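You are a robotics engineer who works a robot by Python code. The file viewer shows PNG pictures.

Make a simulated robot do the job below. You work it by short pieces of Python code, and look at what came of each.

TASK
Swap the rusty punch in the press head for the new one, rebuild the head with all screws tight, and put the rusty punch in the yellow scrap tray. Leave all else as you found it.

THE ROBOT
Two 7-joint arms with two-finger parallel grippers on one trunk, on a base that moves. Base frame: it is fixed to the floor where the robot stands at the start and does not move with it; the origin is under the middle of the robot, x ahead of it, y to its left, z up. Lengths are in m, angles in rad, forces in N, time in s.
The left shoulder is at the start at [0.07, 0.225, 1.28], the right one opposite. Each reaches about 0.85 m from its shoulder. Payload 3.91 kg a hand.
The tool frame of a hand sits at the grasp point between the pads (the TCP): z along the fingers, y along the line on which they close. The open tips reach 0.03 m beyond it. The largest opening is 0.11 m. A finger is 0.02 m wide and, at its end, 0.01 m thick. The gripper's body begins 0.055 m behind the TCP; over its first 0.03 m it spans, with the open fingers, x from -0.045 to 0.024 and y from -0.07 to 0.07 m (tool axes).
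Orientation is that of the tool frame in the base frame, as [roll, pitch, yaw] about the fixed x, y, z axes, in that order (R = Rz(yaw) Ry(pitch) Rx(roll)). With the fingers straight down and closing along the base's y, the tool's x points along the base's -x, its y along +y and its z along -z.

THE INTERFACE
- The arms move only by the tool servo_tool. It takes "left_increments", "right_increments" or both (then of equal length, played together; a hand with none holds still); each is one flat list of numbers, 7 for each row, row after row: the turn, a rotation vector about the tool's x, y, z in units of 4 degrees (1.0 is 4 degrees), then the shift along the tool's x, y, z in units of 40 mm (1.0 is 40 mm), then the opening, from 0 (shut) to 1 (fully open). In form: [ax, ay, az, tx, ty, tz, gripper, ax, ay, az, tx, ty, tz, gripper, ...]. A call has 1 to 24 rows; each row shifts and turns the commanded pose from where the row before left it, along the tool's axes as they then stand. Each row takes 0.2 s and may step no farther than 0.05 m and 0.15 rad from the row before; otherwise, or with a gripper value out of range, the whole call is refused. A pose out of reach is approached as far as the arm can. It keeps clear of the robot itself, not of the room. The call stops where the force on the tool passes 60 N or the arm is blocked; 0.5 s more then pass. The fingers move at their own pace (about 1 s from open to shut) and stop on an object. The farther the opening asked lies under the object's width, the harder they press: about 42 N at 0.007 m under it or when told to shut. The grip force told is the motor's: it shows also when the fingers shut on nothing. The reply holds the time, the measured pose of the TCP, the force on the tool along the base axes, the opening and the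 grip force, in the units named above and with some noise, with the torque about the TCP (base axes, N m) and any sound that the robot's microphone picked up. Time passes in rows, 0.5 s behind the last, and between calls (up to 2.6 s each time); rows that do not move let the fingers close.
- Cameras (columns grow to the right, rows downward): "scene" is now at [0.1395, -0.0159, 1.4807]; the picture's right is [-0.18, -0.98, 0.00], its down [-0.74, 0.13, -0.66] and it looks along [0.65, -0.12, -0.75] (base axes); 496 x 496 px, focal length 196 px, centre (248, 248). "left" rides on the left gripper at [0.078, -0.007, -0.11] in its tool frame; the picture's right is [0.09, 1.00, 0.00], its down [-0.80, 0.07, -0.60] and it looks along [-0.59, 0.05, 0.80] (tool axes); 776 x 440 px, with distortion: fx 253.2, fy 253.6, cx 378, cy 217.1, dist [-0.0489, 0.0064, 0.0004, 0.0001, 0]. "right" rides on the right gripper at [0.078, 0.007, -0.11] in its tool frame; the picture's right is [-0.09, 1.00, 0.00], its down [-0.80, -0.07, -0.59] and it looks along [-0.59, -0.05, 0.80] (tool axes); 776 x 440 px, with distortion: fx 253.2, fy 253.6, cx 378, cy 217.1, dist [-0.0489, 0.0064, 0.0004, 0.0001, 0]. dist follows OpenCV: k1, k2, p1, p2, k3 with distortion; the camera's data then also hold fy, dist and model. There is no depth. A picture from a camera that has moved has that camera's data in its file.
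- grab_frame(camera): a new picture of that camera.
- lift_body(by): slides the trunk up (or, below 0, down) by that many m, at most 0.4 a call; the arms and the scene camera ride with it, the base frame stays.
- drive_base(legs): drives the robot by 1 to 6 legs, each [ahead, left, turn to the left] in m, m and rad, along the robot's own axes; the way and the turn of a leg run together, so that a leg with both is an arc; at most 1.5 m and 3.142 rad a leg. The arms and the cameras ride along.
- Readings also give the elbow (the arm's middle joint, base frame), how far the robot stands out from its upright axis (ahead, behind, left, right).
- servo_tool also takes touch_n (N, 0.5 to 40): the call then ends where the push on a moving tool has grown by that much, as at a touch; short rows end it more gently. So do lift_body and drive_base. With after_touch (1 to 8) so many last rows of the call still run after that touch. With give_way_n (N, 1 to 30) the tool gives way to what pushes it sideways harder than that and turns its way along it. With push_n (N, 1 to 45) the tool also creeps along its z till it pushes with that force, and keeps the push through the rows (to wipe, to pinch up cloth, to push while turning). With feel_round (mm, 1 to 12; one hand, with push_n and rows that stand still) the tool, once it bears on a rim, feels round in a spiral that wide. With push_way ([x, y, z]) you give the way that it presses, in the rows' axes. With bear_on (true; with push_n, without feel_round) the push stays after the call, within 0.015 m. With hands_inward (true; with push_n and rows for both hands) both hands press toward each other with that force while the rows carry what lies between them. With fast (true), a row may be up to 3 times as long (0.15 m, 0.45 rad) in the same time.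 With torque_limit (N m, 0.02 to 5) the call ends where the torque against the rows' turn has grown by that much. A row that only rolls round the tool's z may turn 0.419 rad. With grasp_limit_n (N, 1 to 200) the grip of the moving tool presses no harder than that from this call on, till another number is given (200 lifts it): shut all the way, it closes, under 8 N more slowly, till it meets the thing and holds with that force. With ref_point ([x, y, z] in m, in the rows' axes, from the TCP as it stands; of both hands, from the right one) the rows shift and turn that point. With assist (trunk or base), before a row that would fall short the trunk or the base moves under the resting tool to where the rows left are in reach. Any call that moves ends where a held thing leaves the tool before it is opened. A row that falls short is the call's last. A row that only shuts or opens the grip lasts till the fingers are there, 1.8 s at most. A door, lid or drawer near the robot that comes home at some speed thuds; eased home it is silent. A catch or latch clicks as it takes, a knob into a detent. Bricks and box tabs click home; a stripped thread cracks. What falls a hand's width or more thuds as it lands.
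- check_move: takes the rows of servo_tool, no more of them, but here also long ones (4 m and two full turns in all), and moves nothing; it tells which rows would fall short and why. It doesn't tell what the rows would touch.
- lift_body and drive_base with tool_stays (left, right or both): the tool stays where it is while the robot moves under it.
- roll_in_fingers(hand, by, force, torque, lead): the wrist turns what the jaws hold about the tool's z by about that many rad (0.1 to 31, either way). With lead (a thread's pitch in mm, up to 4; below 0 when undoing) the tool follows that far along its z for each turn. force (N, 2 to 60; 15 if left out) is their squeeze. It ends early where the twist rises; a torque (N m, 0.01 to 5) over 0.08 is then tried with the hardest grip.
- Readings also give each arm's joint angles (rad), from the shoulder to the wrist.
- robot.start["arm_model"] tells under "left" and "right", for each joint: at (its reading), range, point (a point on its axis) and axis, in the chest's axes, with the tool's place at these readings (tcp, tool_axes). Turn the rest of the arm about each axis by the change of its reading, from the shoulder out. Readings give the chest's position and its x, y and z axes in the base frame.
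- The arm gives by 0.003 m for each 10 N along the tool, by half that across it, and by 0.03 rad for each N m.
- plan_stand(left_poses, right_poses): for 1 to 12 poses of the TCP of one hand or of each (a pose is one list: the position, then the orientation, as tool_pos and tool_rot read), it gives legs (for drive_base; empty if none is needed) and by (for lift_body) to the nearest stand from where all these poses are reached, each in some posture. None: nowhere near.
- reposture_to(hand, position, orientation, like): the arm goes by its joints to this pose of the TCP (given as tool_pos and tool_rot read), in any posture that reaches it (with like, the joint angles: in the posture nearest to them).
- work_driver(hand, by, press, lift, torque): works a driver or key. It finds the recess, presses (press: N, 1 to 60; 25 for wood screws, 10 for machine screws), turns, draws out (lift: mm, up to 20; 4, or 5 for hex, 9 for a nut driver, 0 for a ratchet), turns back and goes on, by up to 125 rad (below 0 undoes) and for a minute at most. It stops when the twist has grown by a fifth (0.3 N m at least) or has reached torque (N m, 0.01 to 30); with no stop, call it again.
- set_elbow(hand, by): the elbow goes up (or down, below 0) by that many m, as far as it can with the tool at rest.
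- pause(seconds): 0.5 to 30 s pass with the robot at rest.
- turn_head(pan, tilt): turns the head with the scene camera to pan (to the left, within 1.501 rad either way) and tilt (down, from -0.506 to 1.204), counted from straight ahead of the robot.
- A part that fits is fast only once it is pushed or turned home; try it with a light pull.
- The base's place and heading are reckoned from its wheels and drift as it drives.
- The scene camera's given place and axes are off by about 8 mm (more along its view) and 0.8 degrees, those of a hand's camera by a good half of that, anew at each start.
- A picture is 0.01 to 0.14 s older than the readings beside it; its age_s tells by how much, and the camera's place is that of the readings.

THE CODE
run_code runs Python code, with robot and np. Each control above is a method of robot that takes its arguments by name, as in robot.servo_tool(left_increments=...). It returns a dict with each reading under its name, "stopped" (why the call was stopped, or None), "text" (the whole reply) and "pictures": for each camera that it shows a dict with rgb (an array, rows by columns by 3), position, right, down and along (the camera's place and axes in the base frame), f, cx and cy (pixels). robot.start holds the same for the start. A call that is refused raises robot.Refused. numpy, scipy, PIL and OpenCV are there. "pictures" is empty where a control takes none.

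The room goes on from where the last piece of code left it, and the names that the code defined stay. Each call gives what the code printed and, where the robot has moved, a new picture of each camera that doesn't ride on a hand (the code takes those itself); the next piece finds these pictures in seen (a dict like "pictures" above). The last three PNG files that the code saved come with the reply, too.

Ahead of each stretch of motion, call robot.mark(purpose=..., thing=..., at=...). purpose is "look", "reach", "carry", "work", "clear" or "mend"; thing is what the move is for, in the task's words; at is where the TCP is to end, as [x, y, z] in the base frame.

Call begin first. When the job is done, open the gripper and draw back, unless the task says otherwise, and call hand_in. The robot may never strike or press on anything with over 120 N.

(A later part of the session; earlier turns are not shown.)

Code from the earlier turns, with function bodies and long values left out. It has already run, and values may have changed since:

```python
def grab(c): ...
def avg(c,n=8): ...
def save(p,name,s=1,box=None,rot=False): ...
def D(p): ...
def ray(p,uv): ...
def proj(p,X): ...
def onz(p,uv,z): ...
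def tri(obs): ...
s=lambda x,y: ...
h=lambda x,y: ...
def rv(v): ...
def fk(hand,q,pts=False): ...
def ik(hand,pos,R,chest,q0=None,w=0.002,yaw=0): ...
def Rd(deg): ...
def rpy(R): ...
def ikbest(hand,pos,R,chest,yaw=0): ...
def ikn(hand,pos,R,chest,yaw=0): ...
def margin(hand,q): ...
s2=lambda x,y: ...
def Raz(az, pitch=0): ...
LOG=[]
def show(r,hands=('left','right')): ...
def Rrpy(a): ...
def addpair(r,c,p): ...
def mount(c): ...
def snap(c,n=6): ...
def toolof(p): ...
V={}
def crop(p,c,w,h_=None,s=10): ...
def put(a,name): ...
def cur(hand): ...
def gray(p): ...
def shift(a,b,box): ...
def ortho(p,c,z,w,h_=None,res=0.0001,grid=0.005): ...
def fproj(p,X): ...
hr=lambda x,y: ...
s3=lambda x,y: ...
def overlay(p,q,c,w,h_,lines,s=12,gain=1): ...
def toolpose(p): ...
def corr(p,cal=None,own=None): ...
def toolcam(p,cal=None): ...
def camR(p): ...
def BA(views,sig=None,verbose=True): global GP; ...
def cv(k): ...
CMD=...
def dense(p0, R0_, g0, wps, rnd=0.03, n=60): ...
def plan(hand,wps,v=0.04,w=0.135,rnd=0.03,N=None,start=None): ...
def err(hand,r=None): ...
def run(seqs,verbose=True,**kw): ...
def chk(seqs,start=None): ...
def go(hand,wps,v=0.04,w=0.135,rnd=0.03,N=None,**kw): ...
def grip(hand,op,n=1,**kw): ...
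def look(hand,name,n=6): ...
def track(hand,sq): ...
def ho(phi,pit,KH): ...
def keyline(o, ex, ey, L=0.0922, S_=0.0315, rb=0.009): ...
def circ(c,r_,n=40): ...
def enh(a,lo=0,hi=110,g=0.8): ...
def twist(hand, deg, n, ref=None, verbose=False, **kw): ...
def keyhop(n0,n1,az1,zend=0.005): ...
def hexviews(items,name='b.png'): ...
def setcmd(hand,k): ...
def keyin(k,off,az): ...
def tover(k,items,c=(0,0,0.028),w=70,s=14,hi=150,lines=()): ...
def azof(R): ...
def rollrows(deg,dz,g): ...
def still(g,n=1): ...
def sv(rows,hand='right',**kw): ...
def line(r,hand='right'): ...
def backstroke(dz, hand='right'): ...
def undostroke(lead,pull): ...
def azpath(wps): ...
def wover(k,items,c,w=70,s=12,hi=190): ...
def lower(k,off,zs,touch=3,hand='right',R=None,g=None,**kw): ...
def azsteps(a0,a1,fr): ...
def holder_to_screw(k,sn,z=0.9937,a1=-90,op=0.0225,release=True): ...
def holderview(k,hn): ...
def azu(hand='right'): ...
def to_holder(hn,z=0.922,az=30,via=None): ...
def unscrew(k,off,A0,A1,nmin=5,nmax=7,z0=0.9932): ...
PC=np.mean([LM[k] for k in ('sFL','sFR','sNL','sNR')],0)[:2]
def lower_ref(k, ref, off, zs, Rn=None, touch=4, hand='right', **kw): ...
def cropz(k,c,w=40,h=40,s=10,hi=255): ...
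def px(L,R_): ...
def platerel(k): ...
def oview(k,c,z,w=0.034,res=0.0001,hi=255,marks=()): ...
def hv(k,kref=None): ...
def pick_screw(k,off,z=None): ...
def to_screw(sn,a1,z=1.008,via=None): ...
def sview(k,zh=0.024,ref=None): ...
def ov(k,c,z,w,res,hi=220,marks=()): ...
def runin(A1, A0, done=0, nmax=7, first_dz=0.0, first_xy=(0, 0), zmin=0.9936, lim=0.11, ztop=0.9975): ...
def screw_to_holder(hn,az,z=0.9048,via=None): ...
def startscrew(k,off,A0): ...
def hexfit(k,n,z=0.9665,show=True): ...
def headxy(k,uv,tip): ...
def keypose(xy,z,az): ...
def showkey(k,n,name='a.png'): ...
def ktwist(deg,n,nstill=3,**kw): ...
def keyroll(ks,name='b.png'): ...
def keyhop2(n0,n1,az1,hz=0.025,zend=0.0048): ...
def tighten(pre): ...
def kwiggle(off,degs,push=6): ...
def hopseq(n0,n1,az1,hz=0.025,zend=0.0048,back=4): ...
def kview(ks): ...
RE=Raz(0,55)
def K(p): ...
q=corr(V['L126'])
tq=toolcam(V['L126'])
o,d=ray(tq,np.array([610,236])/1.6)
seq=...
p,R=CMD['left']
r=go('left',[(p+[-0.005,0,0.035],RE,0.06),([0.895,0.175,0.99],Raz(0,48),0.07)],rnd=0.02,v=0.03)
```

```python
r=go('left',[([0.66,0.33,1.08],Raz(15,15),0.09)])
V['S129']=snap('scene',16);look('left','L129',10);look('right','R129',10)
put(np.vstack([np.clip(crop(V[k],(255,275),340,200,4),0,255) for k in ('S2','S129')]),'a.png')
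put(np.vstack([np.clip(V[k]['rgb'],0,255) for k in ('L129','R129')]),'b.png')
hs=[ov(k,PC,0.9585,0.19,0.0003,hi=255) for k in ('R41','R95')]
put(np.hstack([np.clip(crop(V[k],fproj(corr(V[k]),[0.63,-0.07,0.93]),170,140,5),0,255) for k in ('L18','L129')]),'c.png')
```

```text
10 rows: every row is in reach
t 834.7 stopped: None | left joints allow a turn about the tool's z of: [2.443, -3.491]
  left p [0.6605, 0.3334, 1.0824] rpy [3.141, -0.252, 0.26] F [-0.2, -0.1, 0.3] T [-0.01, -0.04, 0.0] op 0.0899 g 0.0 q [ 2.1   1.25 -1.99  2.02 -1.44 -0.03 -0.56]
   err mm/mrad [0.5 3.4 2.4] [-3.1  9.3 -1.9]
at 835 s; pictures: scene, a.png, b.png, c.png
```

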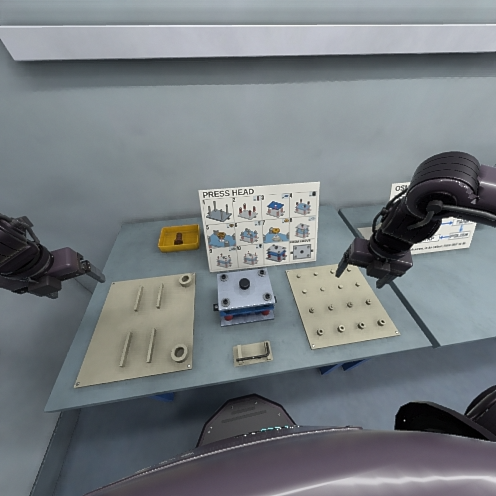

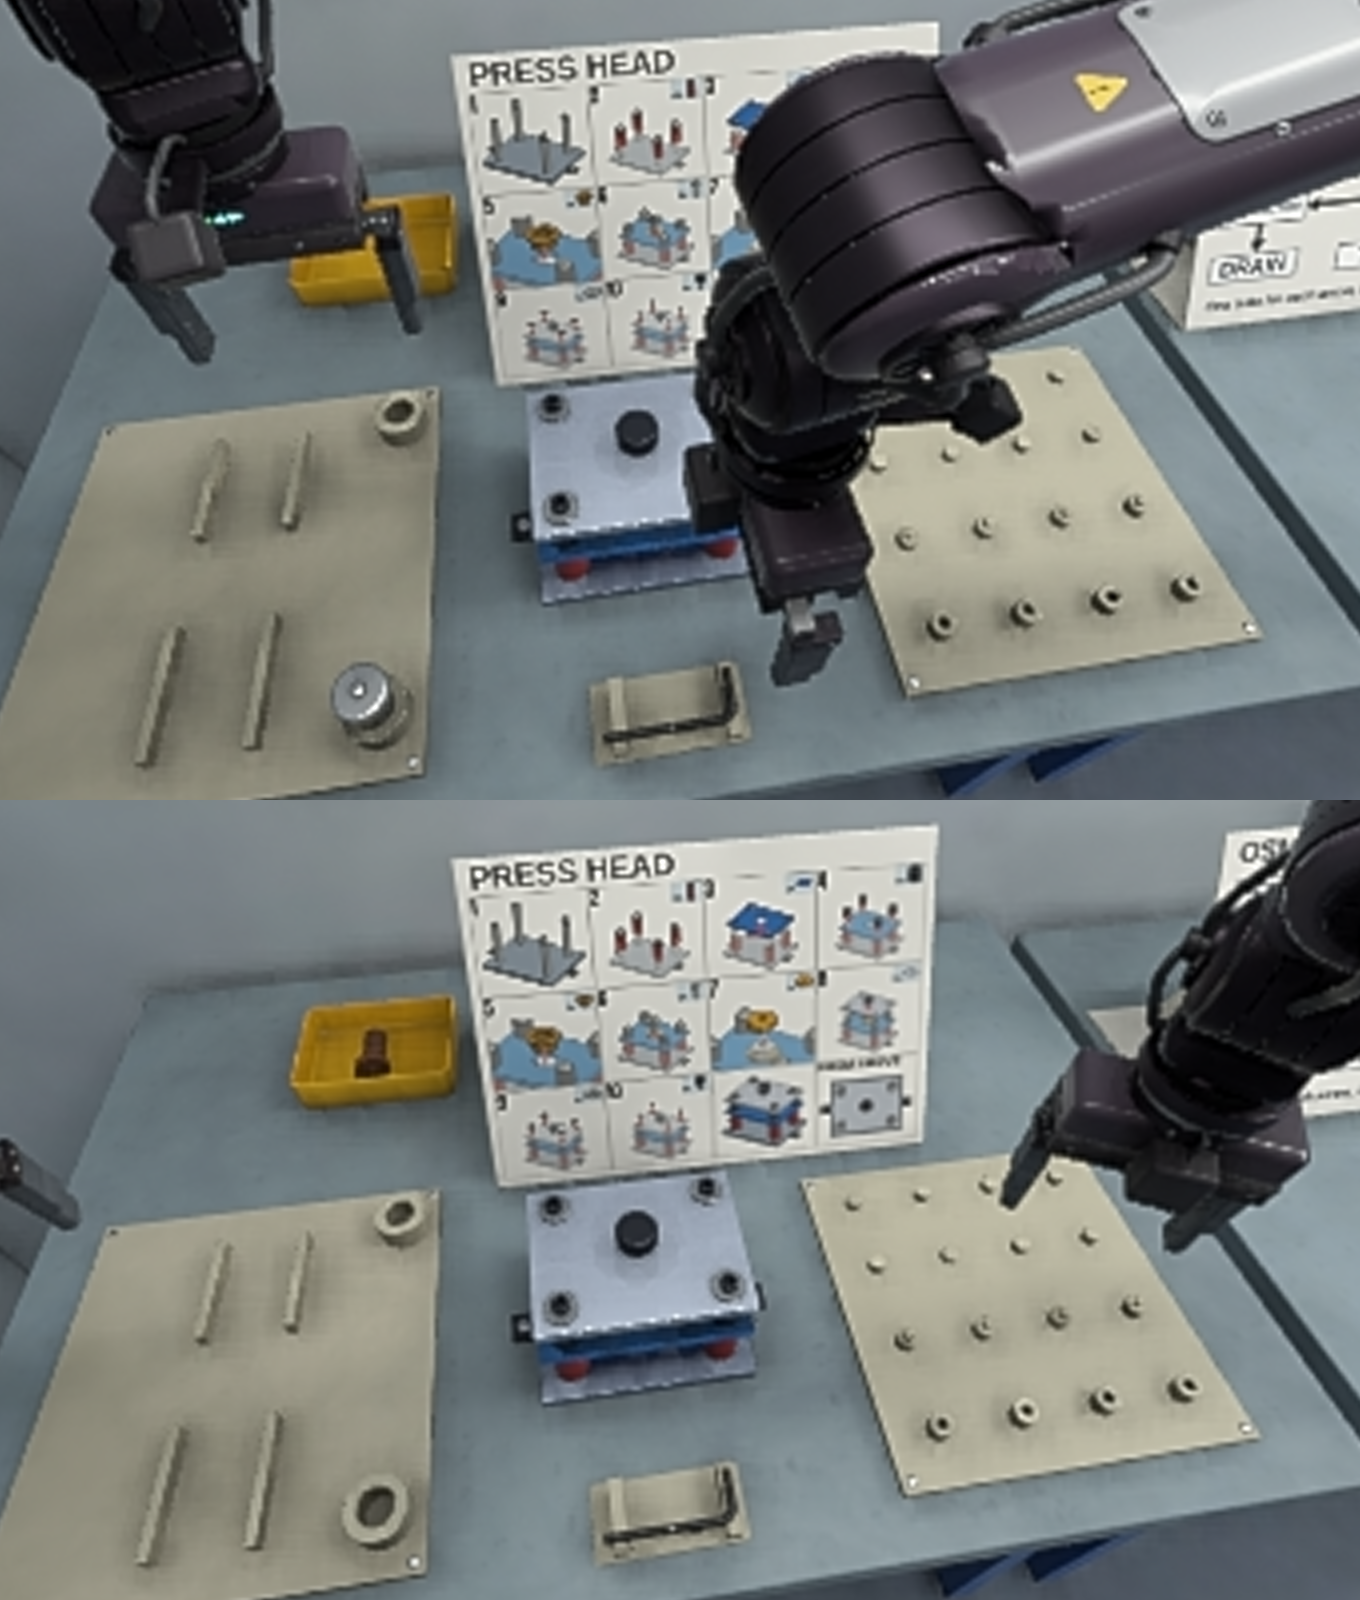

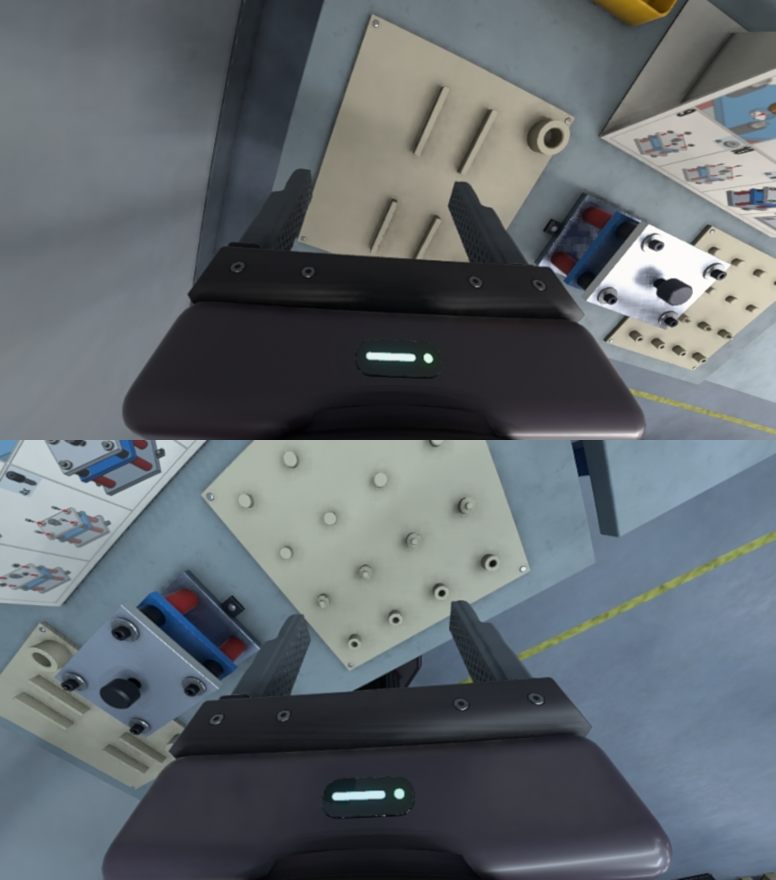

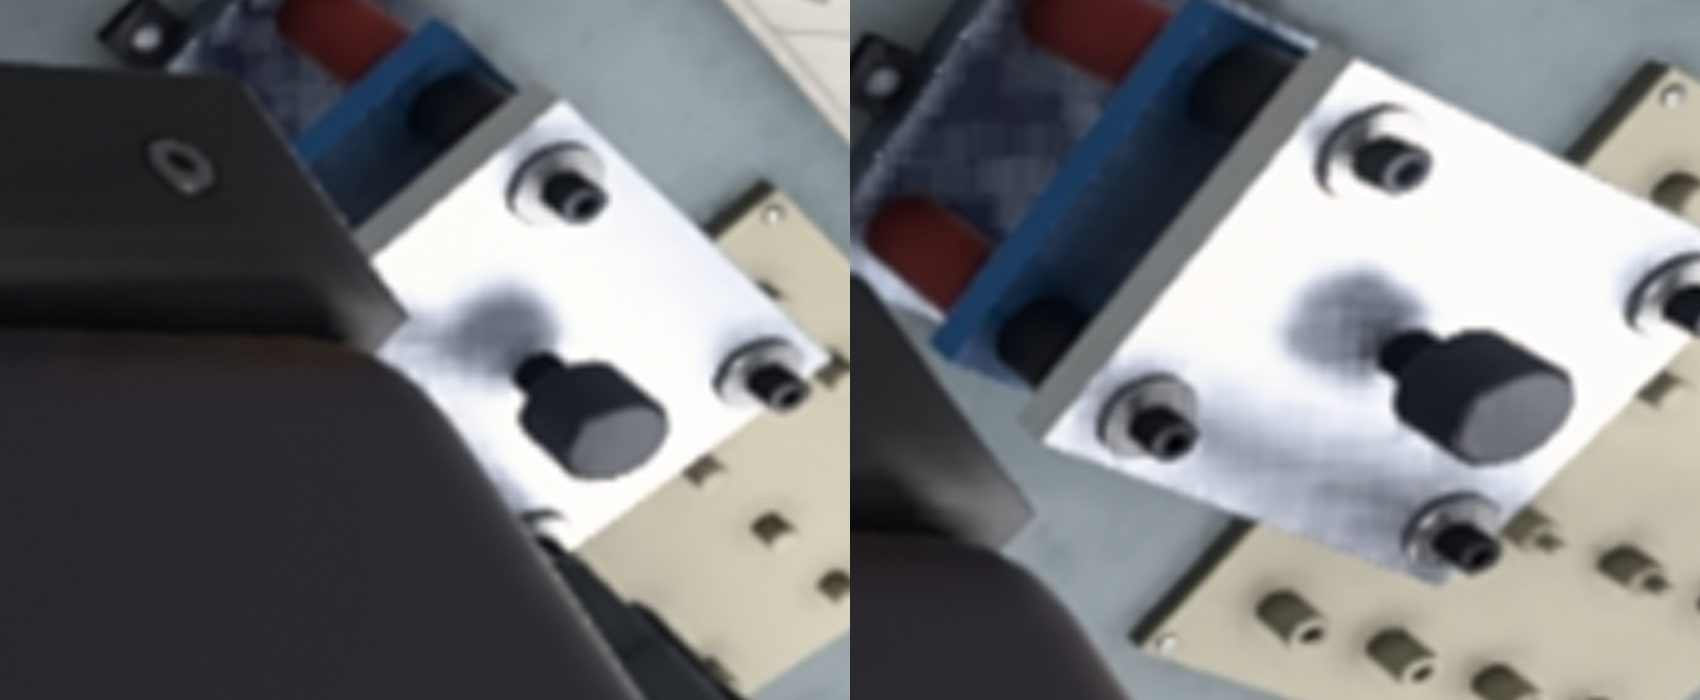

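Request:
hand_in()

```text
Handed in.
```

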